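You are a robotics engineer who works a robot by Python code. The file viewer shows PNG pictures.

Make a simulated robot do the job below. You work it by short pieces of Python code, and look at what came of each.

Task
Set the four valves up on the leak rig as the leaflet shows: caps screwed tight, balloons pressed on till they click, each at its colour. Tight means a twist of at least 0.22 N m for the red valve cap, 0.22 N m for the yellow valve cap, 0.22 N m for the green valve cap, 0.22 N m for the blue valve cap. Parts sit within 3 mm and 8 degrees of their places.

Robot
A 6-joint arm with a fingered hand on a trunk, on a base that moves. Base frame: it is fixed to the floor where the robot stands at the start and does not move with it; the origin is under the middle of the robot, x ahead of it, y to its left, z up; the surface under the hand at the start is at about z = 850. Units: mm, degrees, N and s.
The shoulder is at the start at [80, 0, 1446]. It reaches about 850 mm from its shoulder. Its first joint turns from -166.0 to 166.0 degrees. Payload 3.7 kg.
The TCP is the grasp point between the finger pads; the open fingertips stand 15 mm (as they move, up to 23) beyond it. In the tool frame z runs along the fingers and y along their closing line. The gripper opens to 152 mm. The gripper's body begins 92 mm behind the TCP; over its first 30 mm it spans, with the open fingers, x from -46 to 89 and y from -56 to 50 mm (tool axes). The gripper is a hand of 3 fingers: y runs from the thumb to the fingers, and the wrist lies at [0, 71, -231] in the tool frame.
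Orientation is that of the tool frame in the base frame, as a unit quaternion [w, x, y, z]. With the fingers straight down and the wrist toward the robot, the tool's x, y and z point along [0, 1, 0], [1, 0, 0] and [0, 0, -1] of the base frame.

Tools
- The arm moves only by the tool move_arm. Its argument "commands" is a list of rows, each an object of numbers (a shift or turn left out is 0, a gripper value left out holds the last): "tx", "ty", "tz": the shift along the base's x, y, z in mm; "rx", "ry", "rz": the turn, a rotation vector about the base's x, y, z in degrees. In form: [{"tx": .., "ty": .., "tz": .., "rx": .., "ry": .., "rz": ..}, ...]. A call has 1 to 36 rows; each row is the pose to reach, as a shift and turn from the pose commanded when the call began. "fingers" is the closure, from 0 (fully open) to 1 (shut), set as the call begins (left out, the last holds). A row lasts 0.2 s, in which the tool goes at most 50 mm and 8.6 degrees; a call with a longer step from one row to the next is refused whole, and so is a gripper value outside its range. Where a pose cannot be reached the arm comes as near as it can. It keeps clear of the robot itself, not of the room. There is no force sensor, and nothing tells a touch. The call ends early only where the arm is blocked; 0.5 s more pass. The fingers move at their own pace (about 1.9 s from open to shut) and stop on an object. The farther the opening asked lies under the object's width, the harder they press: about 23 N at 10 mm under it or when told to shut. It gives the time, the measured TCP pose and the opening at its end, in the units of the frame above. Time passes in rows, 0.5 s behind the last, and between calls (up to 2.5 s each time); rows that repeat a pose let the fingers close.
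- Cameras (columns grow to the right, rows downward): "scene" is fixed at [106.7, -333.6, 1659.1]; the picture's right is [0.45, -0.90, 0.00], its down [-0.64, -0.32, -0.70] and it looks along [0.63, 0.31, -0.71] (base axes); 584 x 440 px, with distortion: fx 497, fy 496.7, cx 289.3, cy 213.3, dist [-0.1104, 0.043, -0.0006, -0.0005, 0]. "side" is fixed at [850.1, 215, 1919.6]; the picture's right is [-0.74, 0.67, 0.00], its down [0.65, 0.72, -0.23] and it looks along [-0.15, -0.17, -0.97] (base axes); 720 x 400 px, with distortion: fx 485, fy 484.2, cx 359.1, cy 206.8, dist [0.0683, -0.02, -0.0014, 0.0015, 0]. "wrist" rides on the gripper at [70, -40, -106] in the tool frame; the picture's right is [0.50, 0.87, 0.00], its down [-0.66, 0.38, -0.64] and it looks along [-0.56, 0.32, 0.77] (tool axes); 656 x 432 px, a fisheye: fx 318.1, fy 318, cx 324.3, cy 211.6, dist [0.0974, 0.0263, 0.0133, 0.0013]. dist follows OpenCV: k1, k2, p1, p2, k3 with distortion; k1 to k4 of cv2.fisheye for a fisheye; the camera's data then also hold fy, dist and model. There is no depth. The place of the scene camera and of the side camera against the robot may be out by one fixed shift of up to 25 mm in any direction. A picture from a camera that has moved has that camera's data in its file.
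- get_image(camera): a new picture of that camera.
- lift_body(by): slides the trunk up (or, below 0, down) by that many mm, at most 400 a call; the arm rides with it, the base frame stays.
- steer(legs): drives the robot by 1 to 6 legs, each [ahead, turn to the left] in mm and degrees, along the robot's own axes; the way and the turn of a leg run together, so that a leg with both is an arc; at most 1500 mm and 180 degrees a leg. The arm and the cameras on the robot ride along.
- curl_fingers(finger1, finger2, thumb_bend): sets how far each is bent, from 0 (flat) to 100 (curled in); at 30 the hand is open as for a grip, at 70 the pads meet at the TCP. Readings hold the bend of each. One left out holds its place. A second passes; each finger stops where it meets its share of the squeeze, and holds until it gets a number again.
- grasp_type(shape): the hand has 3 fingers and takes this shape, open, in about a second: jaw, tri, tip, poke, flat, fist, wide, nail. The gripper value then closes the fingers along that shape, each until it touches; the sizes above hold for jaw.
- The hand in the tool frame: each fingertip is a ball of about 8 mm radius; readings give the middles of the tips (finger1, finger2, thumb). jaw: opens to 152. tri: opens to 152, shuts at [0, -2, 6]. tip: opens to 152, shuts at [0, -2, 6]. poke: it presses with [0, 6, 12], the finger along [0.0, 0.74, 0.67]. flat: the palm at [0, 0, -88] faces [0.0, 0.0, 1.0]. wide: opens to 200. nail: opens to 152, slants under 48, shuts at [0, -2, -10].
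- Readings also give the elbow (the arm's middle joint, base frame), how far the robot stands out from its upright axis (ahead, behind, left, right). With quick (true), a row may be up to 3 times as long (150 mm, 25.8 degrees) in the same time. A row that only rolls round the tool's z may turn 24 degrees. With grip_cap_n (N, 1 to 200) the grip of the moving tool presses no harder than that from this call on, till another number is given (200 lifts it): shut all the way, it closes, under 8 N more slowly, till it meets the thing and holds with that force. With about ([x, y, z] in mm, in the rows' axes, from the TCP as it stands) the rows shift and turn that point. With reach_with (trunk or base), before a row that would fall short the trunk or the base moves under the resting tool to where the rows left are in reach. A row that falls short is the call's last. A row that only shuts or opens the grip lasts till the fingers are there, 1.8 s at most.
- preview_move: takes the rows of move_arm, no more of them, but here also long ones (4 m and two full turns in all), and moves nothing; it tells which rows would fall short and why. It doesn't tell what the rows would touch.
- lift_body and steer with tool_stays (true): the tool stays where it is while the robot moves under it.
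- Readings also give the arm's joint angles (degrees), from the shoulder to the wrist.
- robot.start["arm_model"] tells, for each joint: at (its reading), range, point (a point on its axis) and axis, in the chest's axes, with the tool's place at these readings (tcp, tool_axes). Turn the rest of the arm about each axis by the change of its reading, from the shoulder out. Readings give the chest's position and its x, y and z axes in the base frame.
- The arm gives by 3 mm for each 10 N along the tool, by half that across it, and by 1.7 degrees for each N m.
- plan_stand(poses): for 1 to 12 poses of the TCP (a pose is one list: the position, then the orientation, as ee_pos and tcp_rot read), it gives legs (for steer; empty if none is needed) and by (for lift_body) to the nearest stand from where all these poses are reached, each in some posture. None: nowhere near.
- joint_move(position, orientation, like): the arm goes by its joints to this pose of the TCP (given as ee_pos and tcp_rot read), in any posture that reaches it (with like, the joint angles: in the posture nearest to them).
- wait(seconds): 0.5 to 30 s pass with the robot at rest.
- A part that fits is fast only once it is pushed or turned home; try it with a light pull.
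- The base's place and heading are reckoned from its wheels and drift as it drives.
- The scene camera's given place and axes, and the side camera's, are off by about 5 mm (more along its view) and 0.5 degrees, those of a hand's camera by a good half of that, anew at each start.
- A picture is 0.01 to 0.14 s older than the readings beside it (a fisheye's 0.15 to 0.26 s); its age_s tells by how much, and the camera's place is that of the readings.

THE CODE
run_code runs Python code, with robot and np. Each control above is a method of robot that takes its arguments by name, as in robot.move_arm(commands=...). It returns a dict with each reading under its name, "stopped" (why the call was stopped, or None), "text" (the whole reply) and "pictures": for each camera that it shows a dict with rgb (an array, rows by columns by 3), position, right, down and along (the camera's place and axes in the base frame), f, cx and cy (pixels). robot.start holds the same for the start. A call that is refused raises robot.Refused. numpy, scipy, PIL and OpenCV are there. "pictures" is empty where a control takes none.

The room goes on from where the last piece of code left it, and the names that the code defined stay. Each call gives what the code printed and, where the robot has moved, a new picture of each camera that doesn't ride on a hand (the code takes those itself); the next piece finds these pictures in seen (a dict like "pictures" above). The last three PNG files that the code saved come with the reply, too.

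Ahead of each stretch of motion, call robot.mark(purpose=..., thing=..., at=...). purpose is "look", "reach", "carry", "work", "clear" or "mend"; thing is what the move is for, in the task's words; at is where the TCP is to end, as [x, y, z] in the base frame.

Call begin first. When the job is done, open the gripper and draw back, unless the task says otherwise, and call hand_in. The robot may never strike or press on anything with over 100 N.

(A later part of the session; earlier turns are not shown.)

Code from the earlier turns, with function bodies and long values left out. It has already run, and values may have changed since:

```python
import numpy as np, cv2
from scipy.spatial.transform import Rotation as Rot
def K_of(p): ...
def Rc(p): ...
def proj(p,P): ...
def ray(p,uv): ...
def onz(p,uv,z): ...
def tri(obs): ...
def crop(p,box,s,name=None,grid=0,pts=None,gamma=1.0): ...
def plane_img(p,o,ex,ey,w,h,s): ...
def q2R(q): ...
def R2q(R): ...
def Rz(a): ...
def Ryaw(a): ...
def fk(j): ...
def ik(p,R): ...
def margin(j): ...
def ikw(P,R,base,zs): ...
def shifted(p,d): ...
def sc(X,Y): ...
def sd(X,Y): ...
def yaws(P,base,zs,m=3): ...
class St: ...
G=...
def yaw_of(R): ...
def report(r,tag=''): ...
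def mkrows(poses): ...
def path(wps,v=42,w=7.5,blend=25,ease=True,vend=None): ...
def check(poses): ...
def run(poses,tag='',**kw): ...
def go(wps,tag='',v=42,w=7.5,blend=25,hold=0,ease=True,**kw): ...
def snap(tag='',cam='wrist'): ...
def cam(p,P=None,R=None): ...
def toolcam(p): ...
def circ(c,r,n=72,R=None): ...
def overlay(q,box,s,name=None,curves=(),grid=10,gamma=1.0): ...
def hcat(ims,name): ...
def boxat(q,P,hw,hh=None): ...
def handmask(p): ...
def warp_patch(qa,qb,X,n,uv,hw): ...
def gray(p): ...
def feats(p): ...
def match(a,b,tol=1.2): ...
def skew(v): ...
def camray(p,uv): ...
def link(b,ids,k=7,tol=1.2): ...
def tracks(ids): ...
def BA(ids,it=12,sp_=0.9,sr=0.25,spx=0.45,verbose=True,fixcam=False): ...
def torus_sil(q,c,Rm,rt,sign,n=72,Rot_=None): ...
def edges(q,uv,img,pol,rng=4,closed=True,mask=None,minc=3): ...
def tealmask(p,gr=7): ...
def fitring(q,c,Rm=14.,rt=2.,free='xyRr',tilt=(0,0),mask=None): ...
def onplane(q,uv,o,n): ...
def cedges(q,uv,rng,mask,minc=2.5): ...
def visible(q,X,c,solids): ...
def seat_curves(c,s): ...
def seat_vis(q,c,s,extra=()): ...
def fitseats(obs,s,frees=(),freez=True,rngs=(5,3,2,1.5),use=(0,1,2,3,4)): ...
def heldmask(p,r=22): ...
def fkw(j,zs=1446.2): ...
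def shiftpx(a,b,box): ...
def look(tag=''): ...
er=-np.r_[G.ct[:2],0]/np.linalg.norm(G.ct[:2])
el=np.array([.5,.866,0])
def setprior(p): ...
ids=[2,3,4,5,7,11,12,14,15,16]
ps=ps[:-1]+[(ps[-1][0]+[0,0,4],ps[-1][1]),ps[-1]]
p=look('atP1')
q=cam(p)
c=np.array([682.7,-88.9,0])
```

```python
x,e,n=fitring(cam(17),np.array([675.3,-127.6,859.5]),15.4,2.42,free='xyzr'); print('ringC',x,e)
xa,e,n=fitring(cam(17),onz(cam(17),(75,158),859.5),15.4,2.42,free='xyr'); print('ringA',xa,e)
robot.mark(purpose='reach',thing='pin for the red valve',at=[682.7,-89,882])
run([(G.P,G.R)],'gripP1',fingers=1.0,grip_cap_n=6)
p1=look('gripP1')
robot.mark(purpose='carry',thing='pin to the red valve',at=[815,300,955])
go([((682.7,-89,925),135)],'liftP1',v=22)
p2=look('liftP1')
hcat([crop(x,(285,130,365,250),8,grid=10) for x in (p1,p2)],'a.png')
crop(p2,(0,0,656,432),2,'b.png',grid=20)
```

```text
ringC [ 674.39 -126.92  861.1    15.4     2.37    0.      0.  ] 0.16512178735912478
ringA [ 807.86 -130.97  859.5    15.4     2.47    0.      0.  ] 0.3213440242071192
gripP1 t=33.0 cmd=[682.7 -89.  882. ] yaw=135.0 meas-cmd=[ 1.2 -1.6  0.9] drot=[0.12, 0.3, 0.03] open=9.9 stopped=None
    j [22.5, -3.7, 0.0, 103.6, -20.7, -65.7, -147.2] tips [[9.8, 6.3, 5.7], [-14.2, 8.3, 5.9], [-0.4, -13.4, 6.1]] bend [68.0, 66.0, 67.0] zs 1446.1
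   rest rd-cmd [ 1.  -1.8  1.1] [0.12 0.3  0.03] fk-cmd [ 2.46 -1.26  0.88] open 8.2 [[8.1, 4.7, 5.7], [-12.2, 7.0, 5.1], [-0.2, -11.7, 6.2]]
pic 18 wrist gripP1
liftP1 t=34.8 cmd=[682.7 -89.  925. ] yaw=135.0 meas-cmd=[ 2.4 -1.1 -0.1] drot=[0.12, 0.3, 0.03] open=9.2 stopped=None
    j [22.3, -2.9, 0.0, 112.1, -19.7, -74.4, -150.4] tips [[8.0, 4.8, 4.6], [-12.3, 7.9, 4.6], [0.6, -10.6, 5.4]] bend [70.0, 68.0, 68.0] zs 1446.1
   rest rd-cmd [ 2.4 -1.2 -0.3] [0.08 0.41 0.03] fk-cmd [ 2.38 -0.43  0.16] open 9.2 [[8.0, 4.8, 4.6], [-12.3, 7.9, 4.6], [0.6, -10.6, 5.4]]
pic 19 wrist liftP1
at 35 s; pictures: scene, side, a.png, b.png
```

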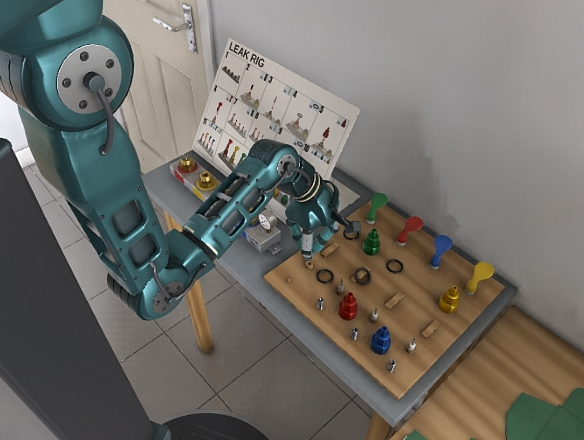

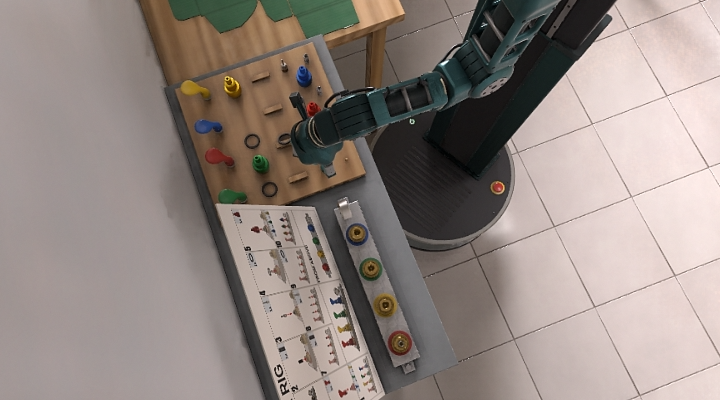

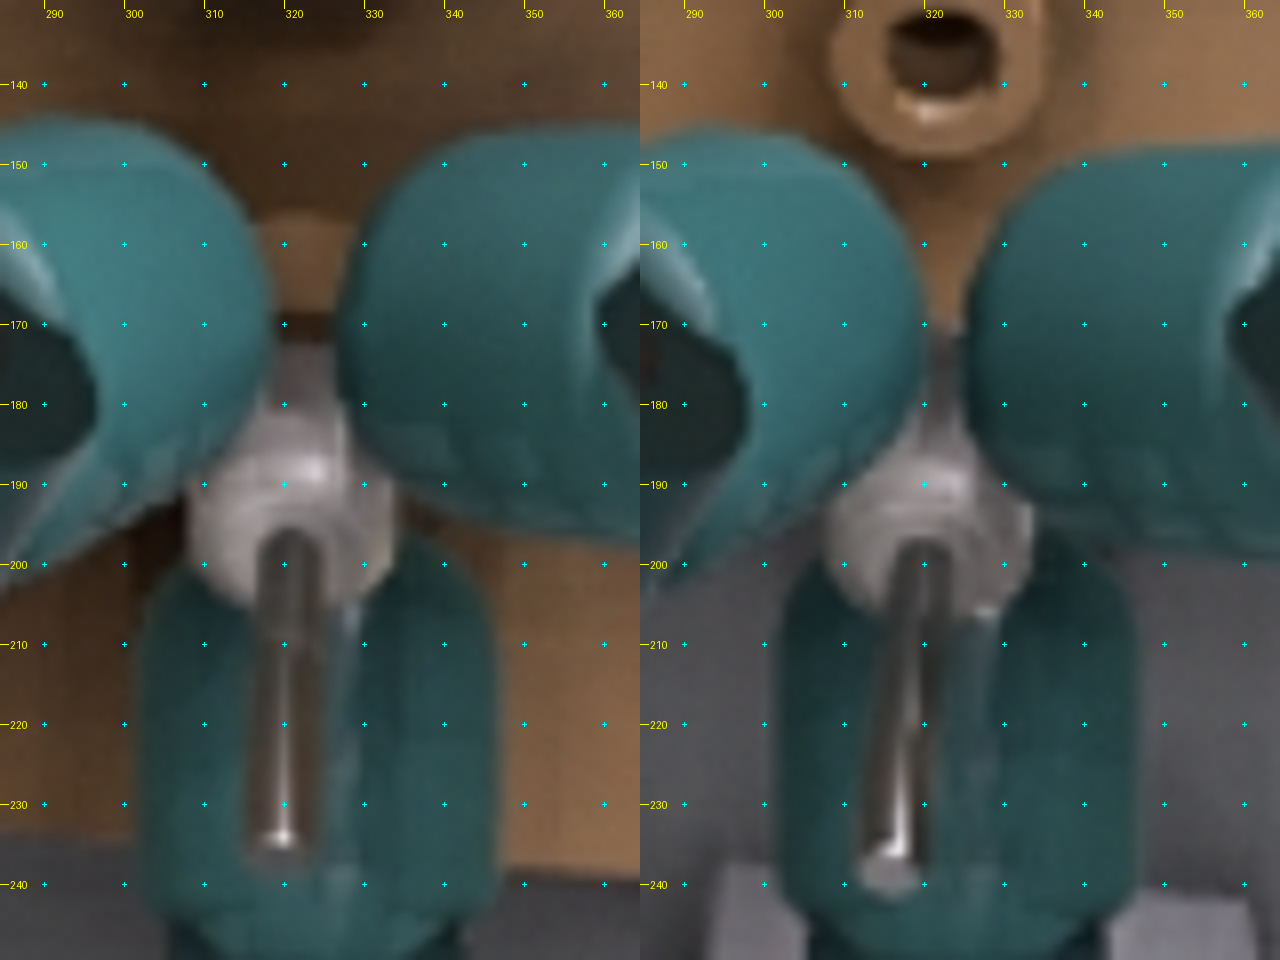

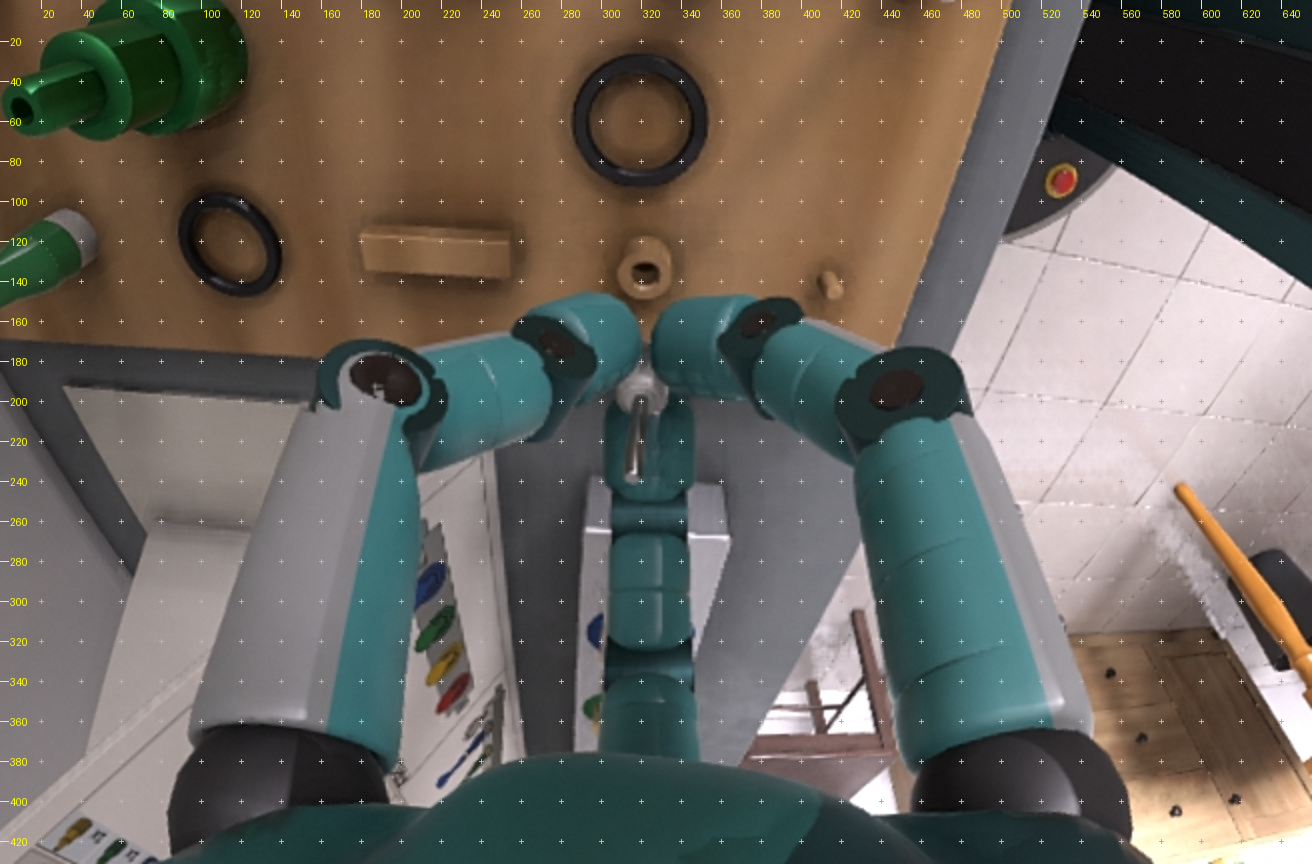

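```python
tq=toolcam(17)
rho0=1.3
base17=onplane(tq,(322.5,198.5),rho0*er,er); tip17=onplane(tq,(322.7,235.3),rho0*er,er); bot17=onplane(tq,(322.6,171.3),(rho0-5.6)*er,er)
print(base17,tip17,bot17)
def pin_axis(uvb,uvt,zb=None,L=None):
    zb=base17[2] if zb is None else zb; L=base17[2]-tip17[2] if L is None else L
    b=onz(tq,uvb,zb); t=onz(tq,uvt,zb-L)
    for i in range(3): t=onz(tq,uvt,zb-np.sqrt(L*L-np.sum((t-b)[:2]**2)))
    a=(b-t)/np.linalg.norm(b-t); return b,a
def upright(a,yaw):
    """hand orientation that makes the tool-frame direction a point straight down"""
    R=Ryaw(yaw); d=R@a; ax=np.cross(d,[0,0,-1.]); s=np.linalg.norm(ax)
    return Rot.from_rotvec(ax/s*np.arcsin(s)).as_matrix()@R if s>1e-9 else R
b,a=pin_axis((320,199.7),(315.5,238.5)); print(b,a,np.degrees(np.arccos(a[2])))
end=b+a*23.5; Rp=upright(a,159); print('end',end)
tgt=G.seat['R']+[0,0,10+26]-Rp@end; print(tgt)
robot.mark(purpose='carry',thing='pin to the red valve',at=[float(x) for x in tgt])
go([((690,-60,968),138),((800,265,972),Rp),(tgt,Rp)],'hoverR',v=44,blend=30)
p=look('pinHoverR'); q=cam(p)
cs,_,e=fitseats([(q,'R',heldmask(p),[(5.4,0,10)])],G.ss,use=(0,1,2,3)); print(cs,e)
overlay(q,(270,75,380,255),6,'a.png',seat_curves(cs['R'],G.ss)[:4]+[circ(cs['R']+[0,0,10],5.4,24)])
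crop(q,(295,110,355,170),14,'b.png',grid=5)
```

```text
[-1.46  0.07 -0.46] [ -1.4    0.18 -22.5 ] [ 3.4  -2.7  11.84]
[-2.54 -0.52 -0.46] [0.08 0.03 1.  ] 4.824561804530555
end [-0.73  0.27 22.95]
[813.94 298.95 961.63]
hoverR t=38.1 cmd=[813.9 298.9 961.6] yaw=159.0 meas-cmd=[ 0.7  2.2 -0.1] drot=[-0.14, 0.23, -0.12] open=8.2 stopped=None
    j [-30.0, 30.0, 0.0, 71.9, -33.8, -76.6, -119.3] tips [[8.0, 4.8, 4.6], [-12.2, 6.2, 5.5], [0.6, -10.6, 5.4]] bend [70.0, 67.0, 68.0] zs 1446.1
   rest rd-cmd [-0.54  1.45 -0.93] [-0.07  0.14 -0.12] fk-cmd [ 0.17  2.   -1.63] open 9.3 [[8.0, 4.8, 4.6], [-11.8, 6.5, 5.0], [0.6, -10.6, 5.4]]
pic 20 wrist pinHoverR
{'R': array([816.72, 298.93, 904.71])} (0.12, 174)
at 39 s; pictures: scene, side, a.png, b.png
```

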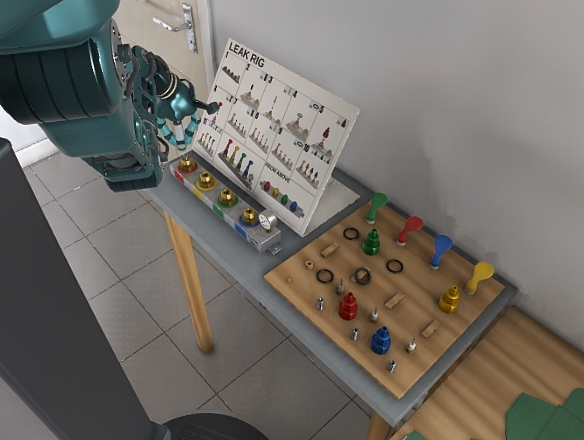

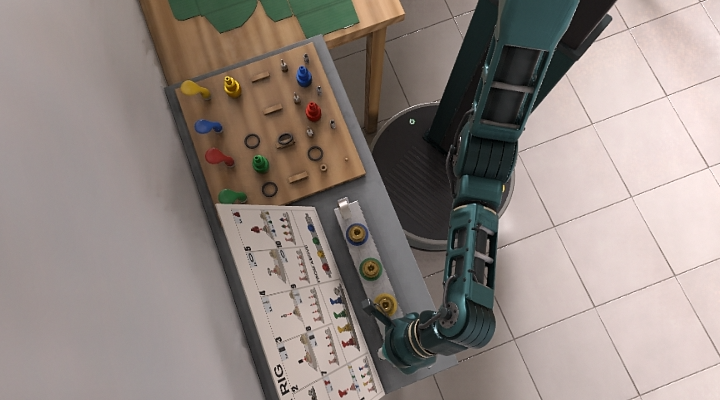

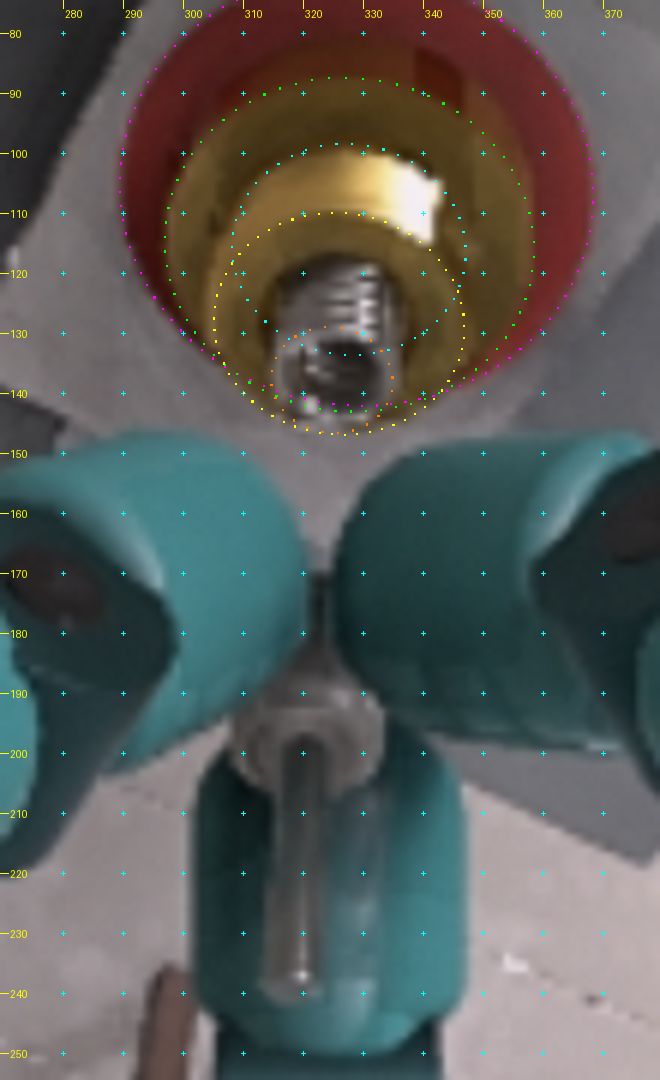

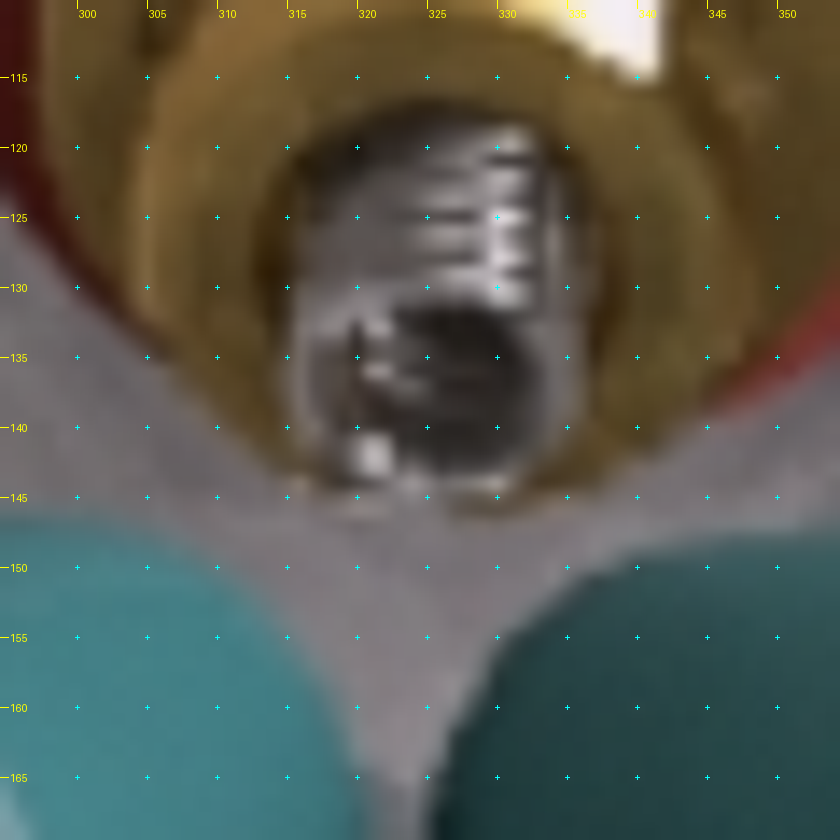

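```python
b,a=pin_axis((320,199.7),(318.3,238.3)); print(b,a,np.degrees(np.arccos(a[2])))
end=b+a*23.5; Rp=upright(a,159); print('end',end)
seatc=np.array([815.7,300.4,903.3])
tgt=seatc+[0,0,10+3.5]-Rp@end; print(tgt)
go([(tgt,Rp)],'aboveR',v=12)
p=look('pinAboveR'); q=cam(p)
G.seat['R']=seatc
cs,_,e=fitseats([(q,'R',heldmask(p),[(5.4,0,10)])],G.ss,use=(0,1,2,3)); print(cs,e,'end - spring top',G.P+G.R@end-cs['R']-[0,0,10])
overlay(q,(270,85,380,255),6,'a.png',seat_curves(cs['R'],G.ss)[:4]+[circ(cs['R']+[0,0,10],5.4,24),circ(G.P+G.R@end,3,16)])
crop(q,(295,135,355,250),9,'b.png',grid=5,gamma=.7)
```

```text
[-2.54 -0.52 -0.46] [ 0.05 -0.    1.  ] 2.7121528894815286
end [-1.43 -0.6  23.01]
[814.31 298.24 939.72]
aboveR t=39.9 cmd=[814.3 298.2 939.7] yaw=159.0 meas-cmd=[ 2.1 -1.9 -1.2] drot=[-0.07, 0.16, -0.28] open=9.6 stopped=None
    j [-29.1, 31.6, 0.0, 65.2, -33.0, -74.2, -118.4] tips [[8.0, 4.8, 4.6], [-11.8, 6.5, 5.0], [0.1, -10.6, 5.4]] bend [70.0, 68.0, 68.0] zs 1446.1
   rest rd-cmd [ 1.99 -1.94 -1.12] [-0.07  0.16 -0.28] fk-cmd [ 1.45 -0.81  0.12] open 9.2 [[8.0, 4.8, 4.6], [-11.8, 6.5, 5.0], [0.1, -10.6, 5.4]]
pic 21 wrist pinAboveR
{'R': array([816.03, 301.61, 904.02])} (0.17, 130) end - spring top [-0.33 -1.21  2.78]
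at 40 s; pictures: scene, side, a.png, b.png
```

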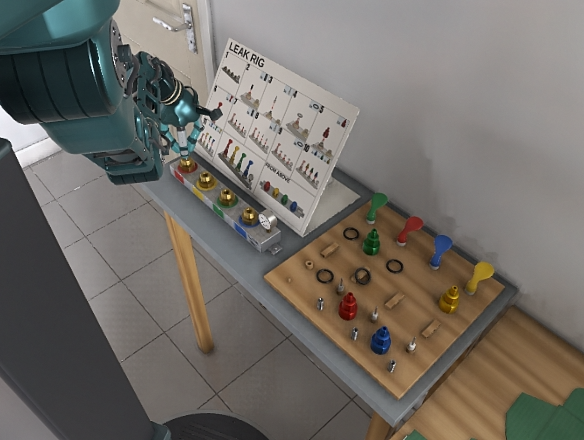

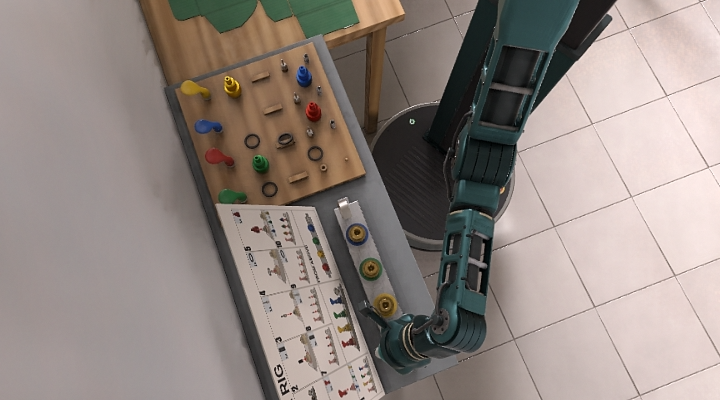

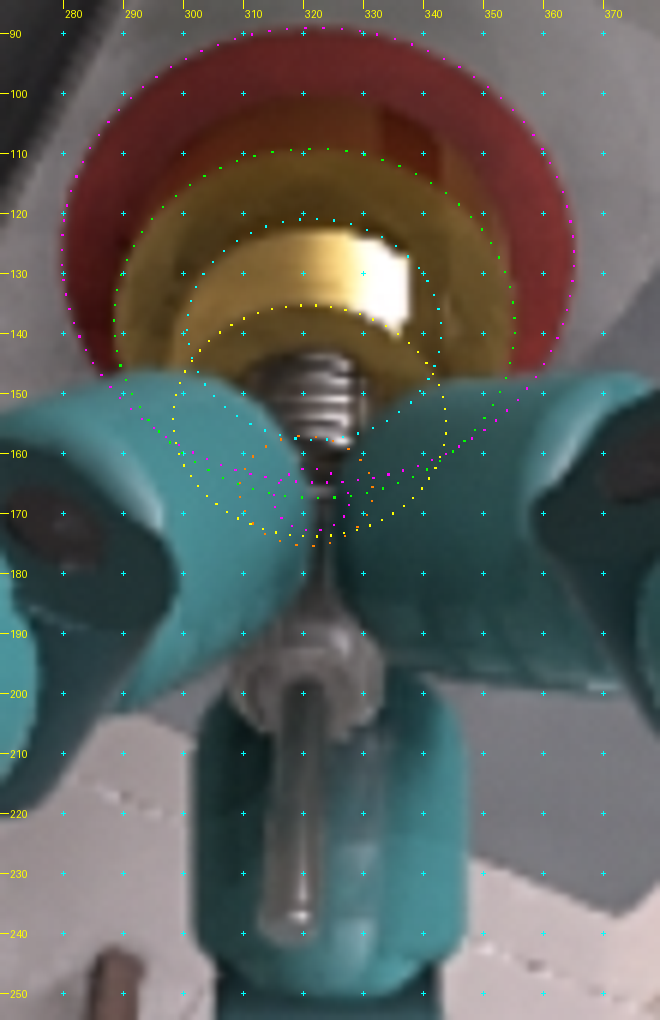

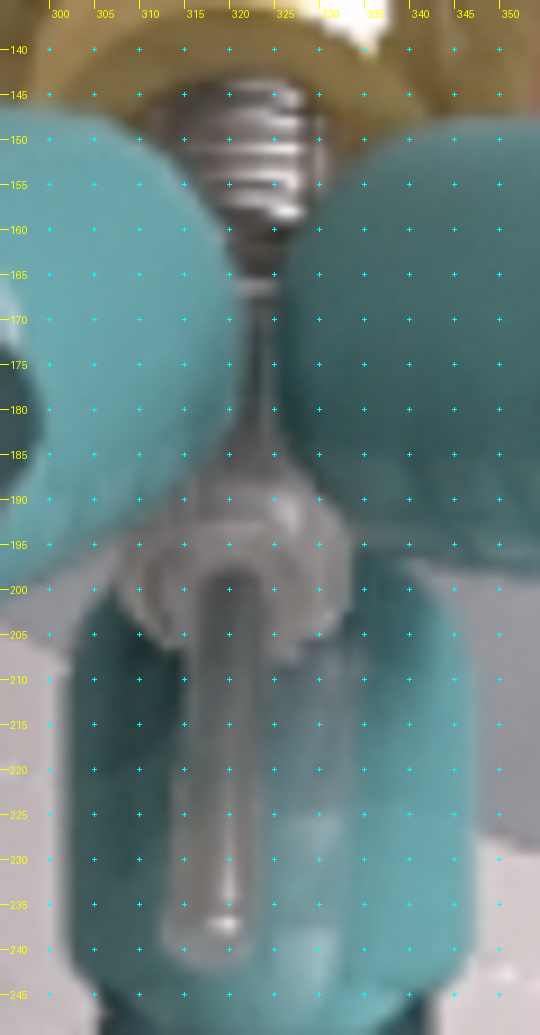

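```python
b,a=pin_axis((319.8,200.5),(317.7,238.8)); print(b,a)
end=b+a*17.5; body=b+a*12.3
top=cs['R']+[0,0,10]
d=top-(G.P+G.R@end); print('to go',d)
t=G.P+[d[0],d[1],0]; zf=G.P[2]+(top[2]+1.2-(G.P+G.R@body)[2]); print(zf)
robot.mark(purpose='carry',thing='pin into the spring of the red valve',at=[float(t[0]),float(t[1]),float(zf)])
go([((t[0],t[1],G.P[2]-3.5),None),((t[0],t[1],zf),None)],'pinIn',v=4,blend=0,ease=False)
p=look('pinInR'); q=cam(p)
cs,_,e=fitseats([(q,'R',heldmask(p),[(5.4,0,10)])],G.ss,use=(0,1,2,3)); print(cs,e,'end - spring top',G.P+G.R@end-cs['R']-[0,0,10])
hcat([overlay(q,(280,95,370,255),6,None,seat_curves(cs['R'],G.ss)[:4]+[circ(cs['R']+[0,0,10],5.4,24)]),crop(q,(295,135,355,250),9,None,grid=5,gamma=.7)],'a.png')
```

```text
[-2.95 -0.38 -0.46] [0.04 0.01 1.  ]
to go [ 0.44  0.66 -8.8 ]
926.9158623970878
pinIn t=41.7 cmd=[814.8 298.9 926.9] yaw=159.0 meas-cmd=[ 2.5 -0.3  4.3] drot=[0.02, -0.19, -0.19] open=10.6 stopped=None
    j [-29.1, 32.3, 0.0, 62.0, -33.5, -71.8, -116.8] tips [[8.0, 4.8, 4.6], [-11.8, 6.5, 5.0], [-0.1, -9.5, 5.3]] bend [70.0, 68.0, 67.0] zs 1447.4
   rest rd-cmd [ 2.35 -0.4   4.08] [ 0.02 -0.19 -0.19] fk-cmd [4.21 0.77 4.95] open 10.6 [[8.0, 4.8, 4.6], [-11.8, 6.5, 5.0], [-0.1, -9.5, 5.3]]
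pic 22 wrist pinInR
{'R': array([813.81, 300.2 , 899.42])} (0.21, 116) end - spring top [2.23 1.41 0.6 ]
at 42 s; pictures: scene, side, a.png
```

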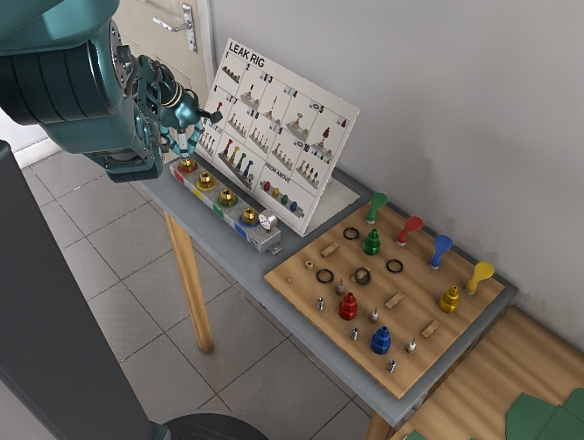

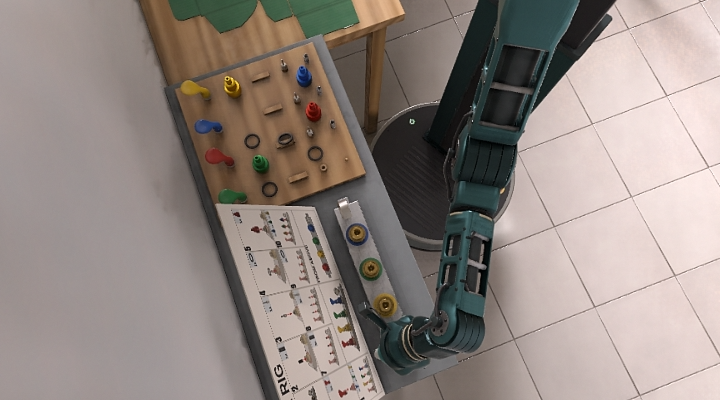

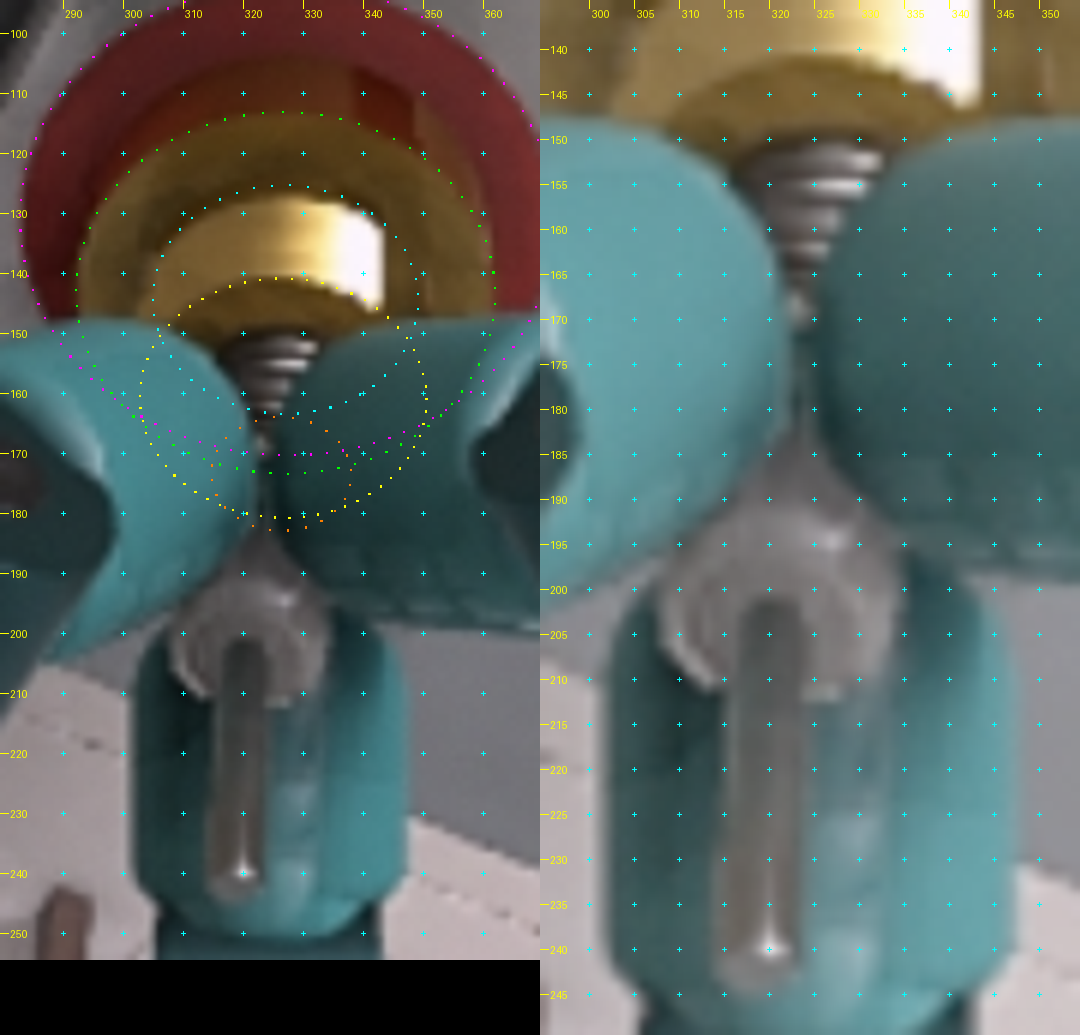

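```python
robot.mark(purpose='mend',thing='pin into the spring of the red valve',at=[814.8,298.9,924])
go([((G.P[0],G.P[1],933.5),None)],'pinUp',v=7,ease=False)
p=look('pinUpR'); q=cam(p)
G.seat['R']=np.array([815.7,301,903.5])
cs,_,e=fitseats([(q,'R',heldmask(p),[(5.4,0,10)])],G.ss,use=(0,1,2,3)); print(cs,e)
hcat([overlay(q,(280,95,370,255),6,None,seat_curves(cs['R'],G.ss)[:4]+[circ(cs['R']+[0,0,10],5.4,24)]),crop(q,(295,135,355,250),9,None,grid=5,gamma=.7)],'a.png')
hcat([crop(G.pics[i],(308,140,338,185),14,None,grid=5,gamma=.6) for i in (20,21,23)],'b.png')
```

```text
pinUp t=42.9 cmd=[814.8 298.9 933.5] yaw=159.0 meas-cmd=[ 1.4  0.3 -0.1] drot=[-0.08, 0.16, -0.19] open=10.0 stopped=None
    j [-29.2, 32.0, 0.0, 63.1, -33.3, -72.7, -117.4] tips [[8.0, 4.8, 4.6], [-11.8, 6.5, 5.0], [-0.2, -11.2, 4.5]] bend [70.0, 68.0, 67.0] zs 1446.5
   rest rd-cmd [ 1.35  0.2  -0.4 ] [-0.08  0.16 -0.19] fk-cmd [1.85 0.22 0.01] open 9.2 [[8.0, 4.8, 4.6], [-11.8, 7.4, 5.9], [-0.2, -11.2, 4.5]]
pic 23 wrist pinUpR
{'R': array([815.49, 300.95, 904.91])} (0.19, 116)
at 43 s; pictures: scene, side, a.png, b.png
```

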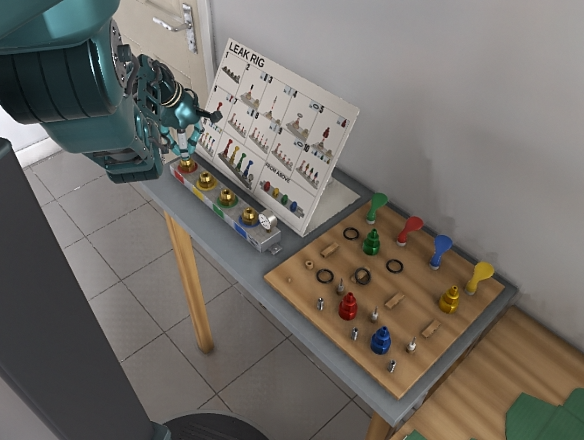

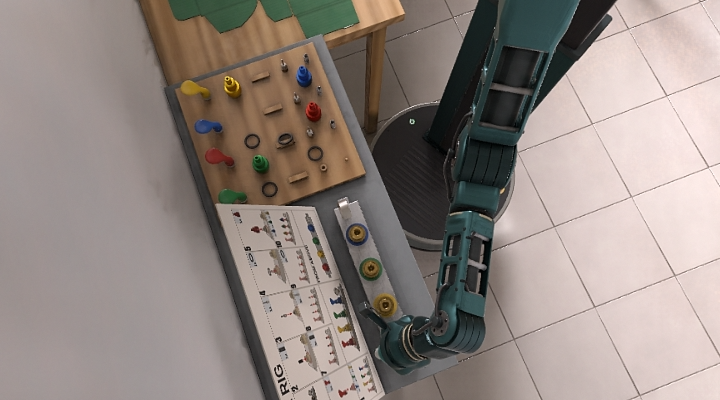

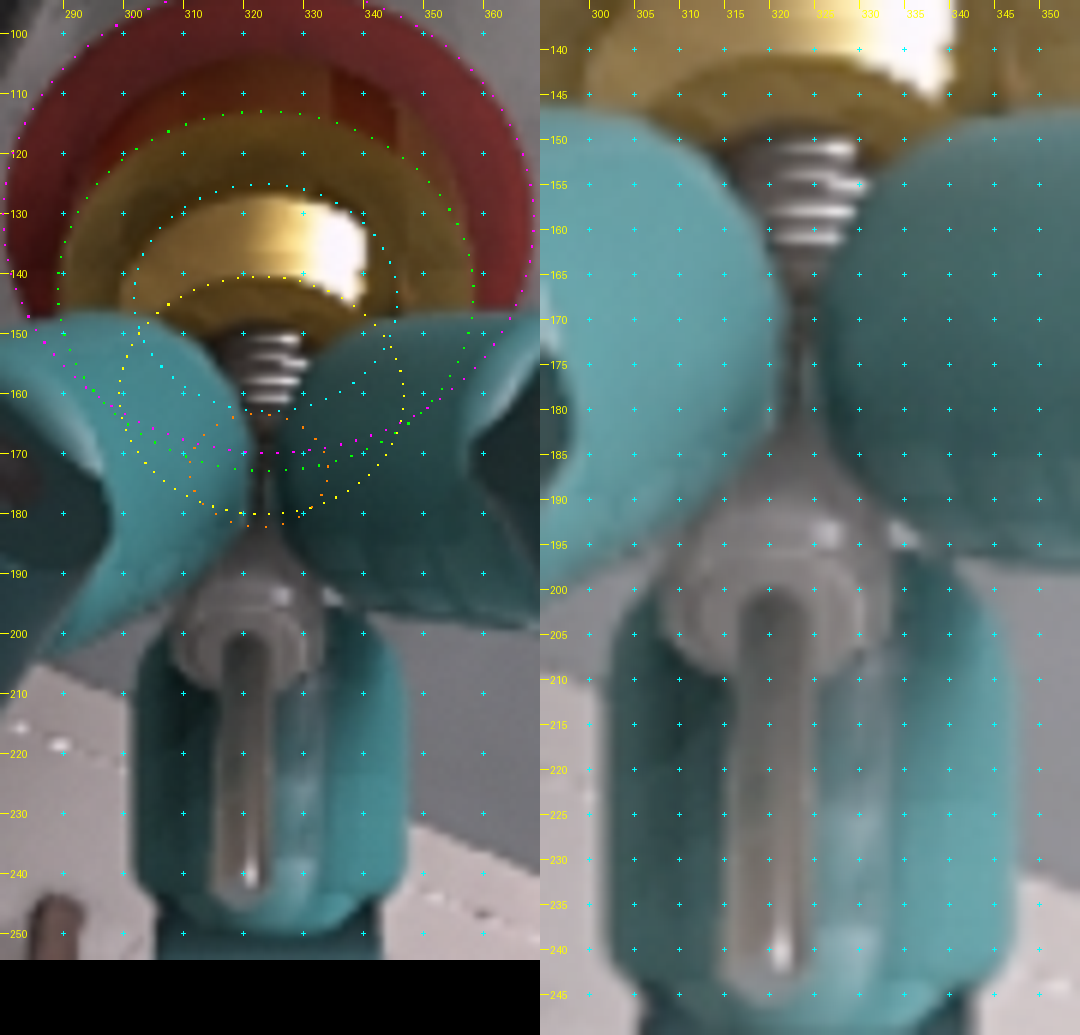

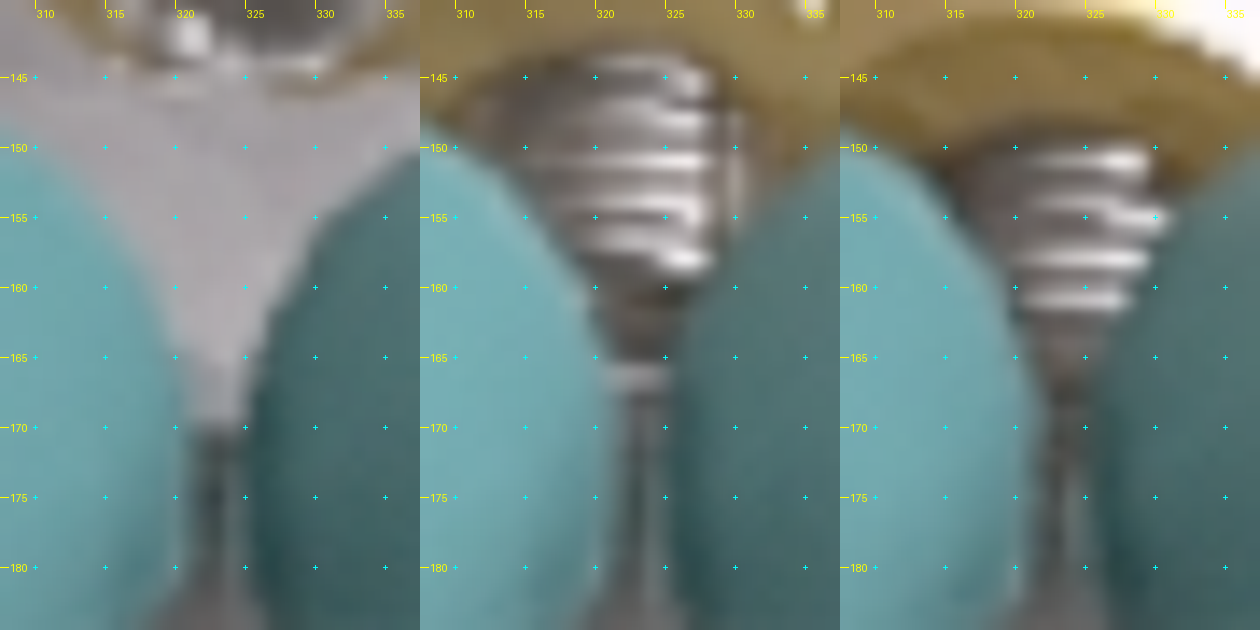

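```python
def rl(v,R=None):
    R=G.R if R is None else R; return np.array([v@(R@er),v@(R@el)])
b,a=pin_axis((320.3,203),(319.5,242.5),zb=base17[2]-1.8); print(b,a)
end=b+a*20.3; top=cs['R']+[0,0,10]
d=top-(G.P+G.R@end); print('to go',d,'radial,lateral',rl(d))
Rp=upright(a,159); tgt=top+[0,0,1.3]-Rp@end; print(tgt)
go([(tgt,Rp)],'pinOver',v=3,w=1.5,ease=False)
p=look('pinOverR'); q=cam(p)
cs,_,e=fitseats([(q,'R',heldmask(p),[(5.4,0,10)])],G.ss,use=(0,1,2,3)); print(cs,e)
d=cs['R']+[0,0,10]-(G.P+G.R@end); print('to go',d,rl(d))
hcat([overlay(q,(280,95,370,255),6,None,seat_curves(cs['R'],G.ss)[:4]+[circ(cs['R']+[0,0,10],5.4,24)]),crop(q,(295,135,355,250),9,None,grid=5,gamma=.7)],'a.png')
```

```text
[-2.77 -0.23 -2.26] [ 0.04 -0.02  1.  ]
to go [-0.73 -0.36 -0.68] radial,lateral [-0.26  0.79]
[814.28 298.55 934.14]
pinOver t=44.2 cmd=[814.3 298.6 934.1] yaw=159.0 meas-cmd=[ 1.5 -0.2 -1.5] drot=[0.08, -0.04, -0.19] open=9.4 stopped=None
    j [-28.9, 32.1, 0.0, 63.3, -32.5, -73.2, -117.9] tips [[8.0, 4.8, 4.6], [-11.8, 7.4, 5.9], [-0.2, -11.2, 4.5]] bend [70.0, 67.0, 67.0] zs 1446.6
   rest rd-cmd [ 1.42  0.05 -1.44] [ 0.08 -0.04 -0.19] fk-cmd [ 1.44 -0.09  0.24] open 9.4 [[8.0, 4.8, 4.6], [-11.8, 7.4, 5.9], [-0.2, -11.2, 4.5]]
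pic 24 wrist pinOverR
{'R': array([815.86, 300.81, 904.64])} (0.15, 119)
to go [ 0.37 -0.15 -1.57] [-0.27 -0.33]
at 45 s; pictures: scene, side, a.png
```

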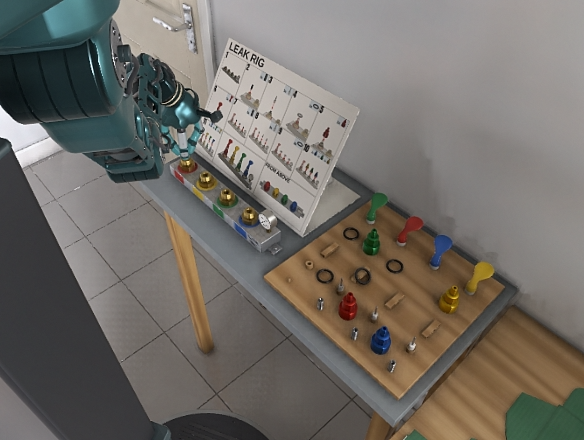

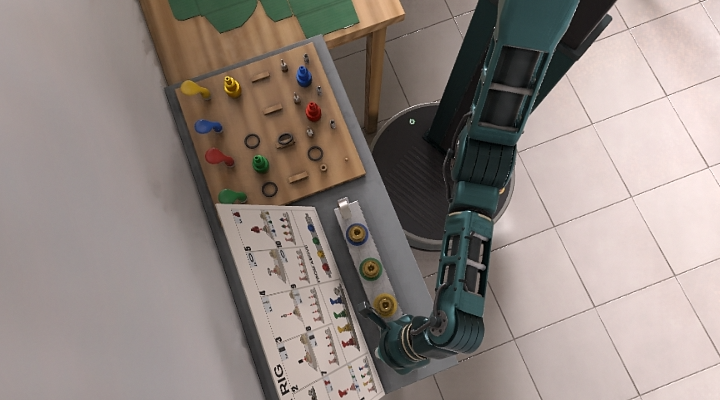

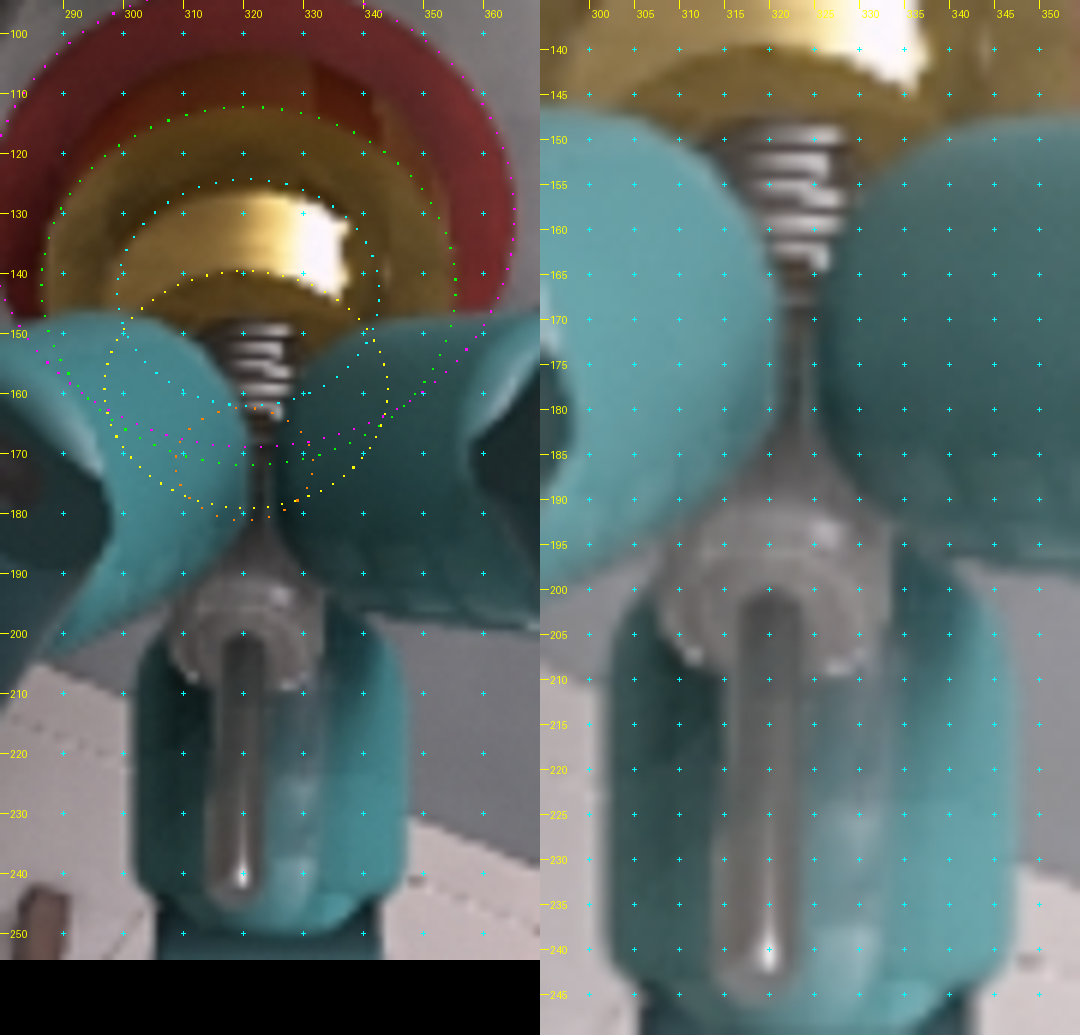

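```python
t=G.P+[0.1,-0.2,-5]
robot.mark(purpose='carry',thing='pin into the spring of the red valve',at=[float(t[0]),float(t[1]),926])
go([(t,None)],'pinIn2',v=2.5,ease=False)
p=look('pinIn2'); q=cam(p)
cs,_,e=fitseats([(q,'R',heldmask(p),[(5.4,0,10)])],G.ss,use=(0,1,2,3)); print(cs,e)
d=cs['R']+[0,0,10]-(G.P+G.R@end); print('to go',d,rl(d))
hcat([overlay(q,(280,95,370,255),6,None,seat_curves(cs['R'],G.ss)[:4]+[circ(cs['R']+[0,0,10],5.4,24)]),crop(q,(295,135,355,250),9,None,grid=5,gamma=.7)],'a.png')
```

```text
pinIn2 t=45.8 cmd=[814.4 298.4 929.1] yaw=159.0 meas-cmd=[ 1.4 -0.1  0.7] drot=[0.08, -0.04, -0.19] open=9.4 stopped=None
    j [-28.8, 32.2, 0.0, 62.2, -32.7, -72.4, -117.5] tips [[8.0, 4.8, 4.6], [-11.8, 7.4, 5.9], [-0.2, -11.2, 4.5]] bend [70.0, 67.0, 67.0] zs 1446.6
   rest rd-cmd [ 1.32 -0.05  0.56] [ 0.08 -0.04 -0.19] fk-cmd [ 2.16 -0.74  1.06] open 9.4 [[8.0, 4.8, 4.6], [-11.8, 7.4, 5.9], [-0.2, -11.2, 4.5]]
pic 25 wrist pinIn2
{'R': array([815.11, 301.1 , 903.73])} (0.16, 107)
to go [-0.48  0.35  2.52] [0.54 0.4 ]
at 46 s; pictures: scene, side, a.png
```

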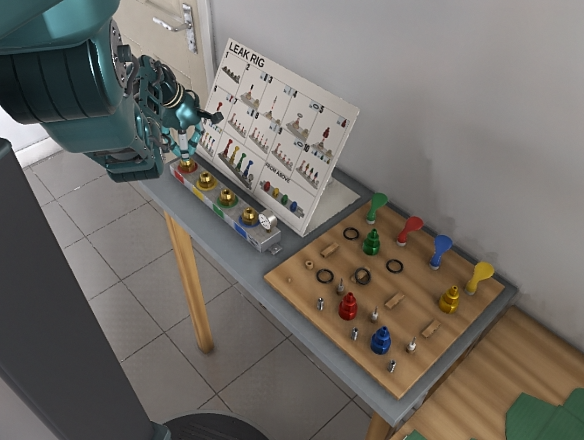

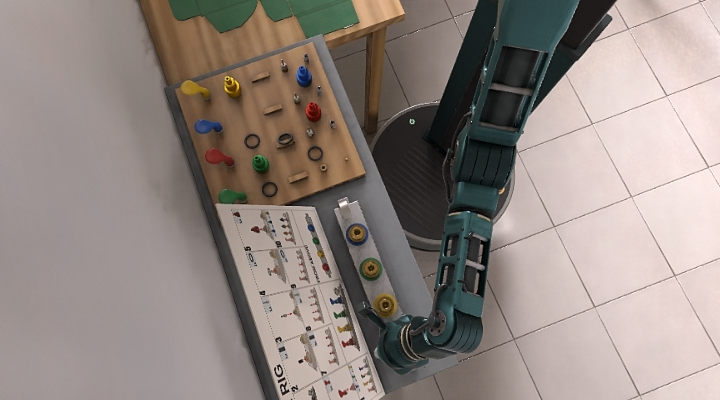

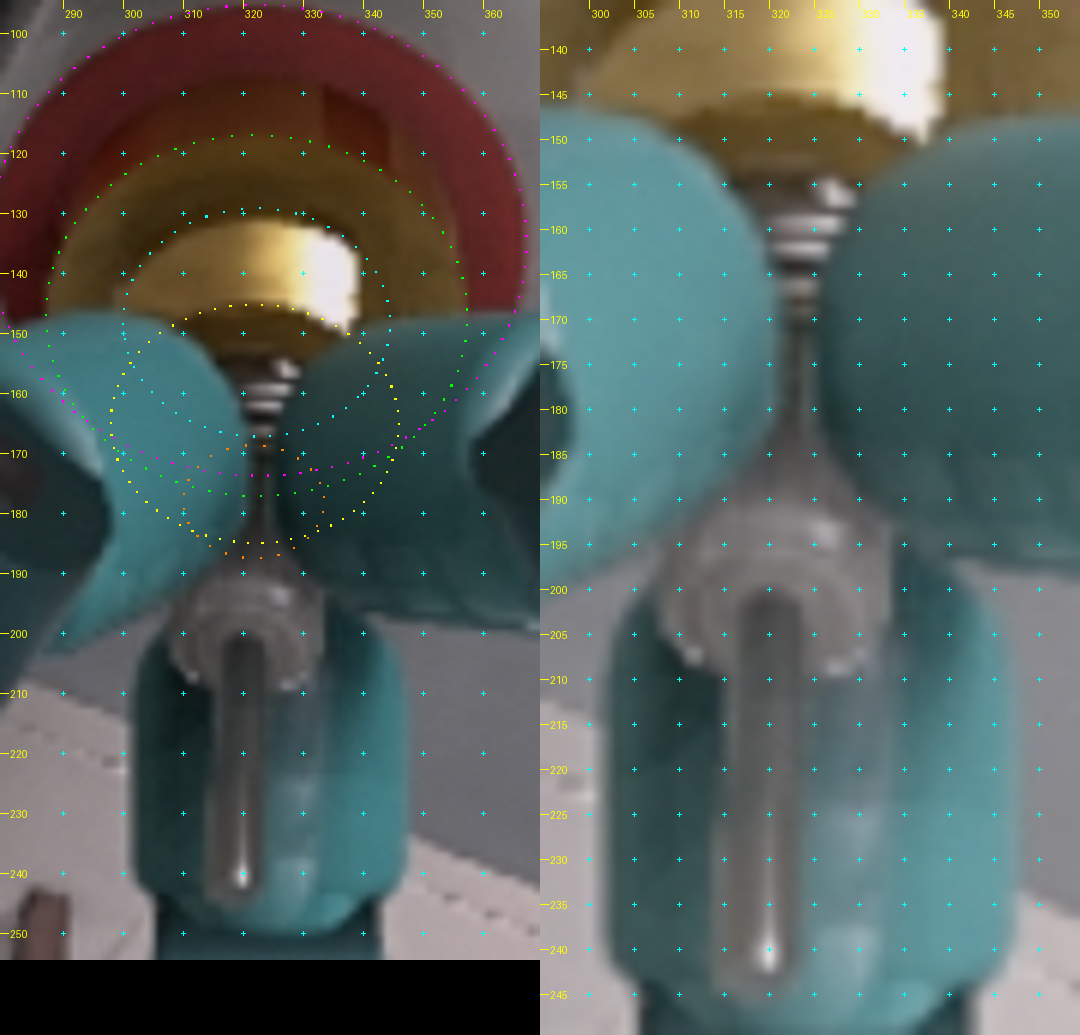

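```python
t=G.P+[-0.2,0.1,-4.5]
go([(t,None)],'pinIn3',v=2.5,ease=False)
p=look('pinIn3'); q=cam(p)
cs,_,e=fitseats([(q,'R',heldmask(p),[(5.4,0,10)])],G.ss,use=(0,1,2,3)); print(cs,e)
d=cs['R']+[0,0,10]-(G.P+G.R@end); print('to go',d,rl(d))
hcat([overlay(q,(280,95,370,255),6,None,seat_curves(cs['R'],G.ss)[:4]+[circ(cs['R']+[0,0,10],5.4,24)]),crop(q,(295,135,355,250),9,None,grid=5,gamma=.7)],'a.png')
```

```text
pinIn3 t=47.3 cmd=[814.2 298.5 924.6] yaw=159.0 meas-cmd=[0.9 0.  0.7] drot=[0.17, 0.02, -0.28] open=9.0 stopped=None
    j [-28.8, 32.3, 0.0, 61.0, -32.9, -71.4, -116.9] tips [[8.0, 4.8, 4.6], [-11.8, 7.4, 5.9], [-0.2, -11.2, 4.5]] bend [70.0, 67.0, 67.0] zs 1446.6
   rest rd-cmd [0.92 0.05 0.76] [ 0.08 -0.04 -0.29] fk-cmd [ 2.21 -0.54  1.24] open 9.0 [[8.0, 4.8, 4.6], [-11.8, 7.4, 5.9], [-0.2, -11.2, 4.5]]
pic 26 wrist pinIn3
{'R': array([814.7 , 301.26, 903.43])} (0.15, 92)
to go [-0.69  0.41  6.72] [0.81 0.58]
at 48 s; pictures: scene, side, a.png
```

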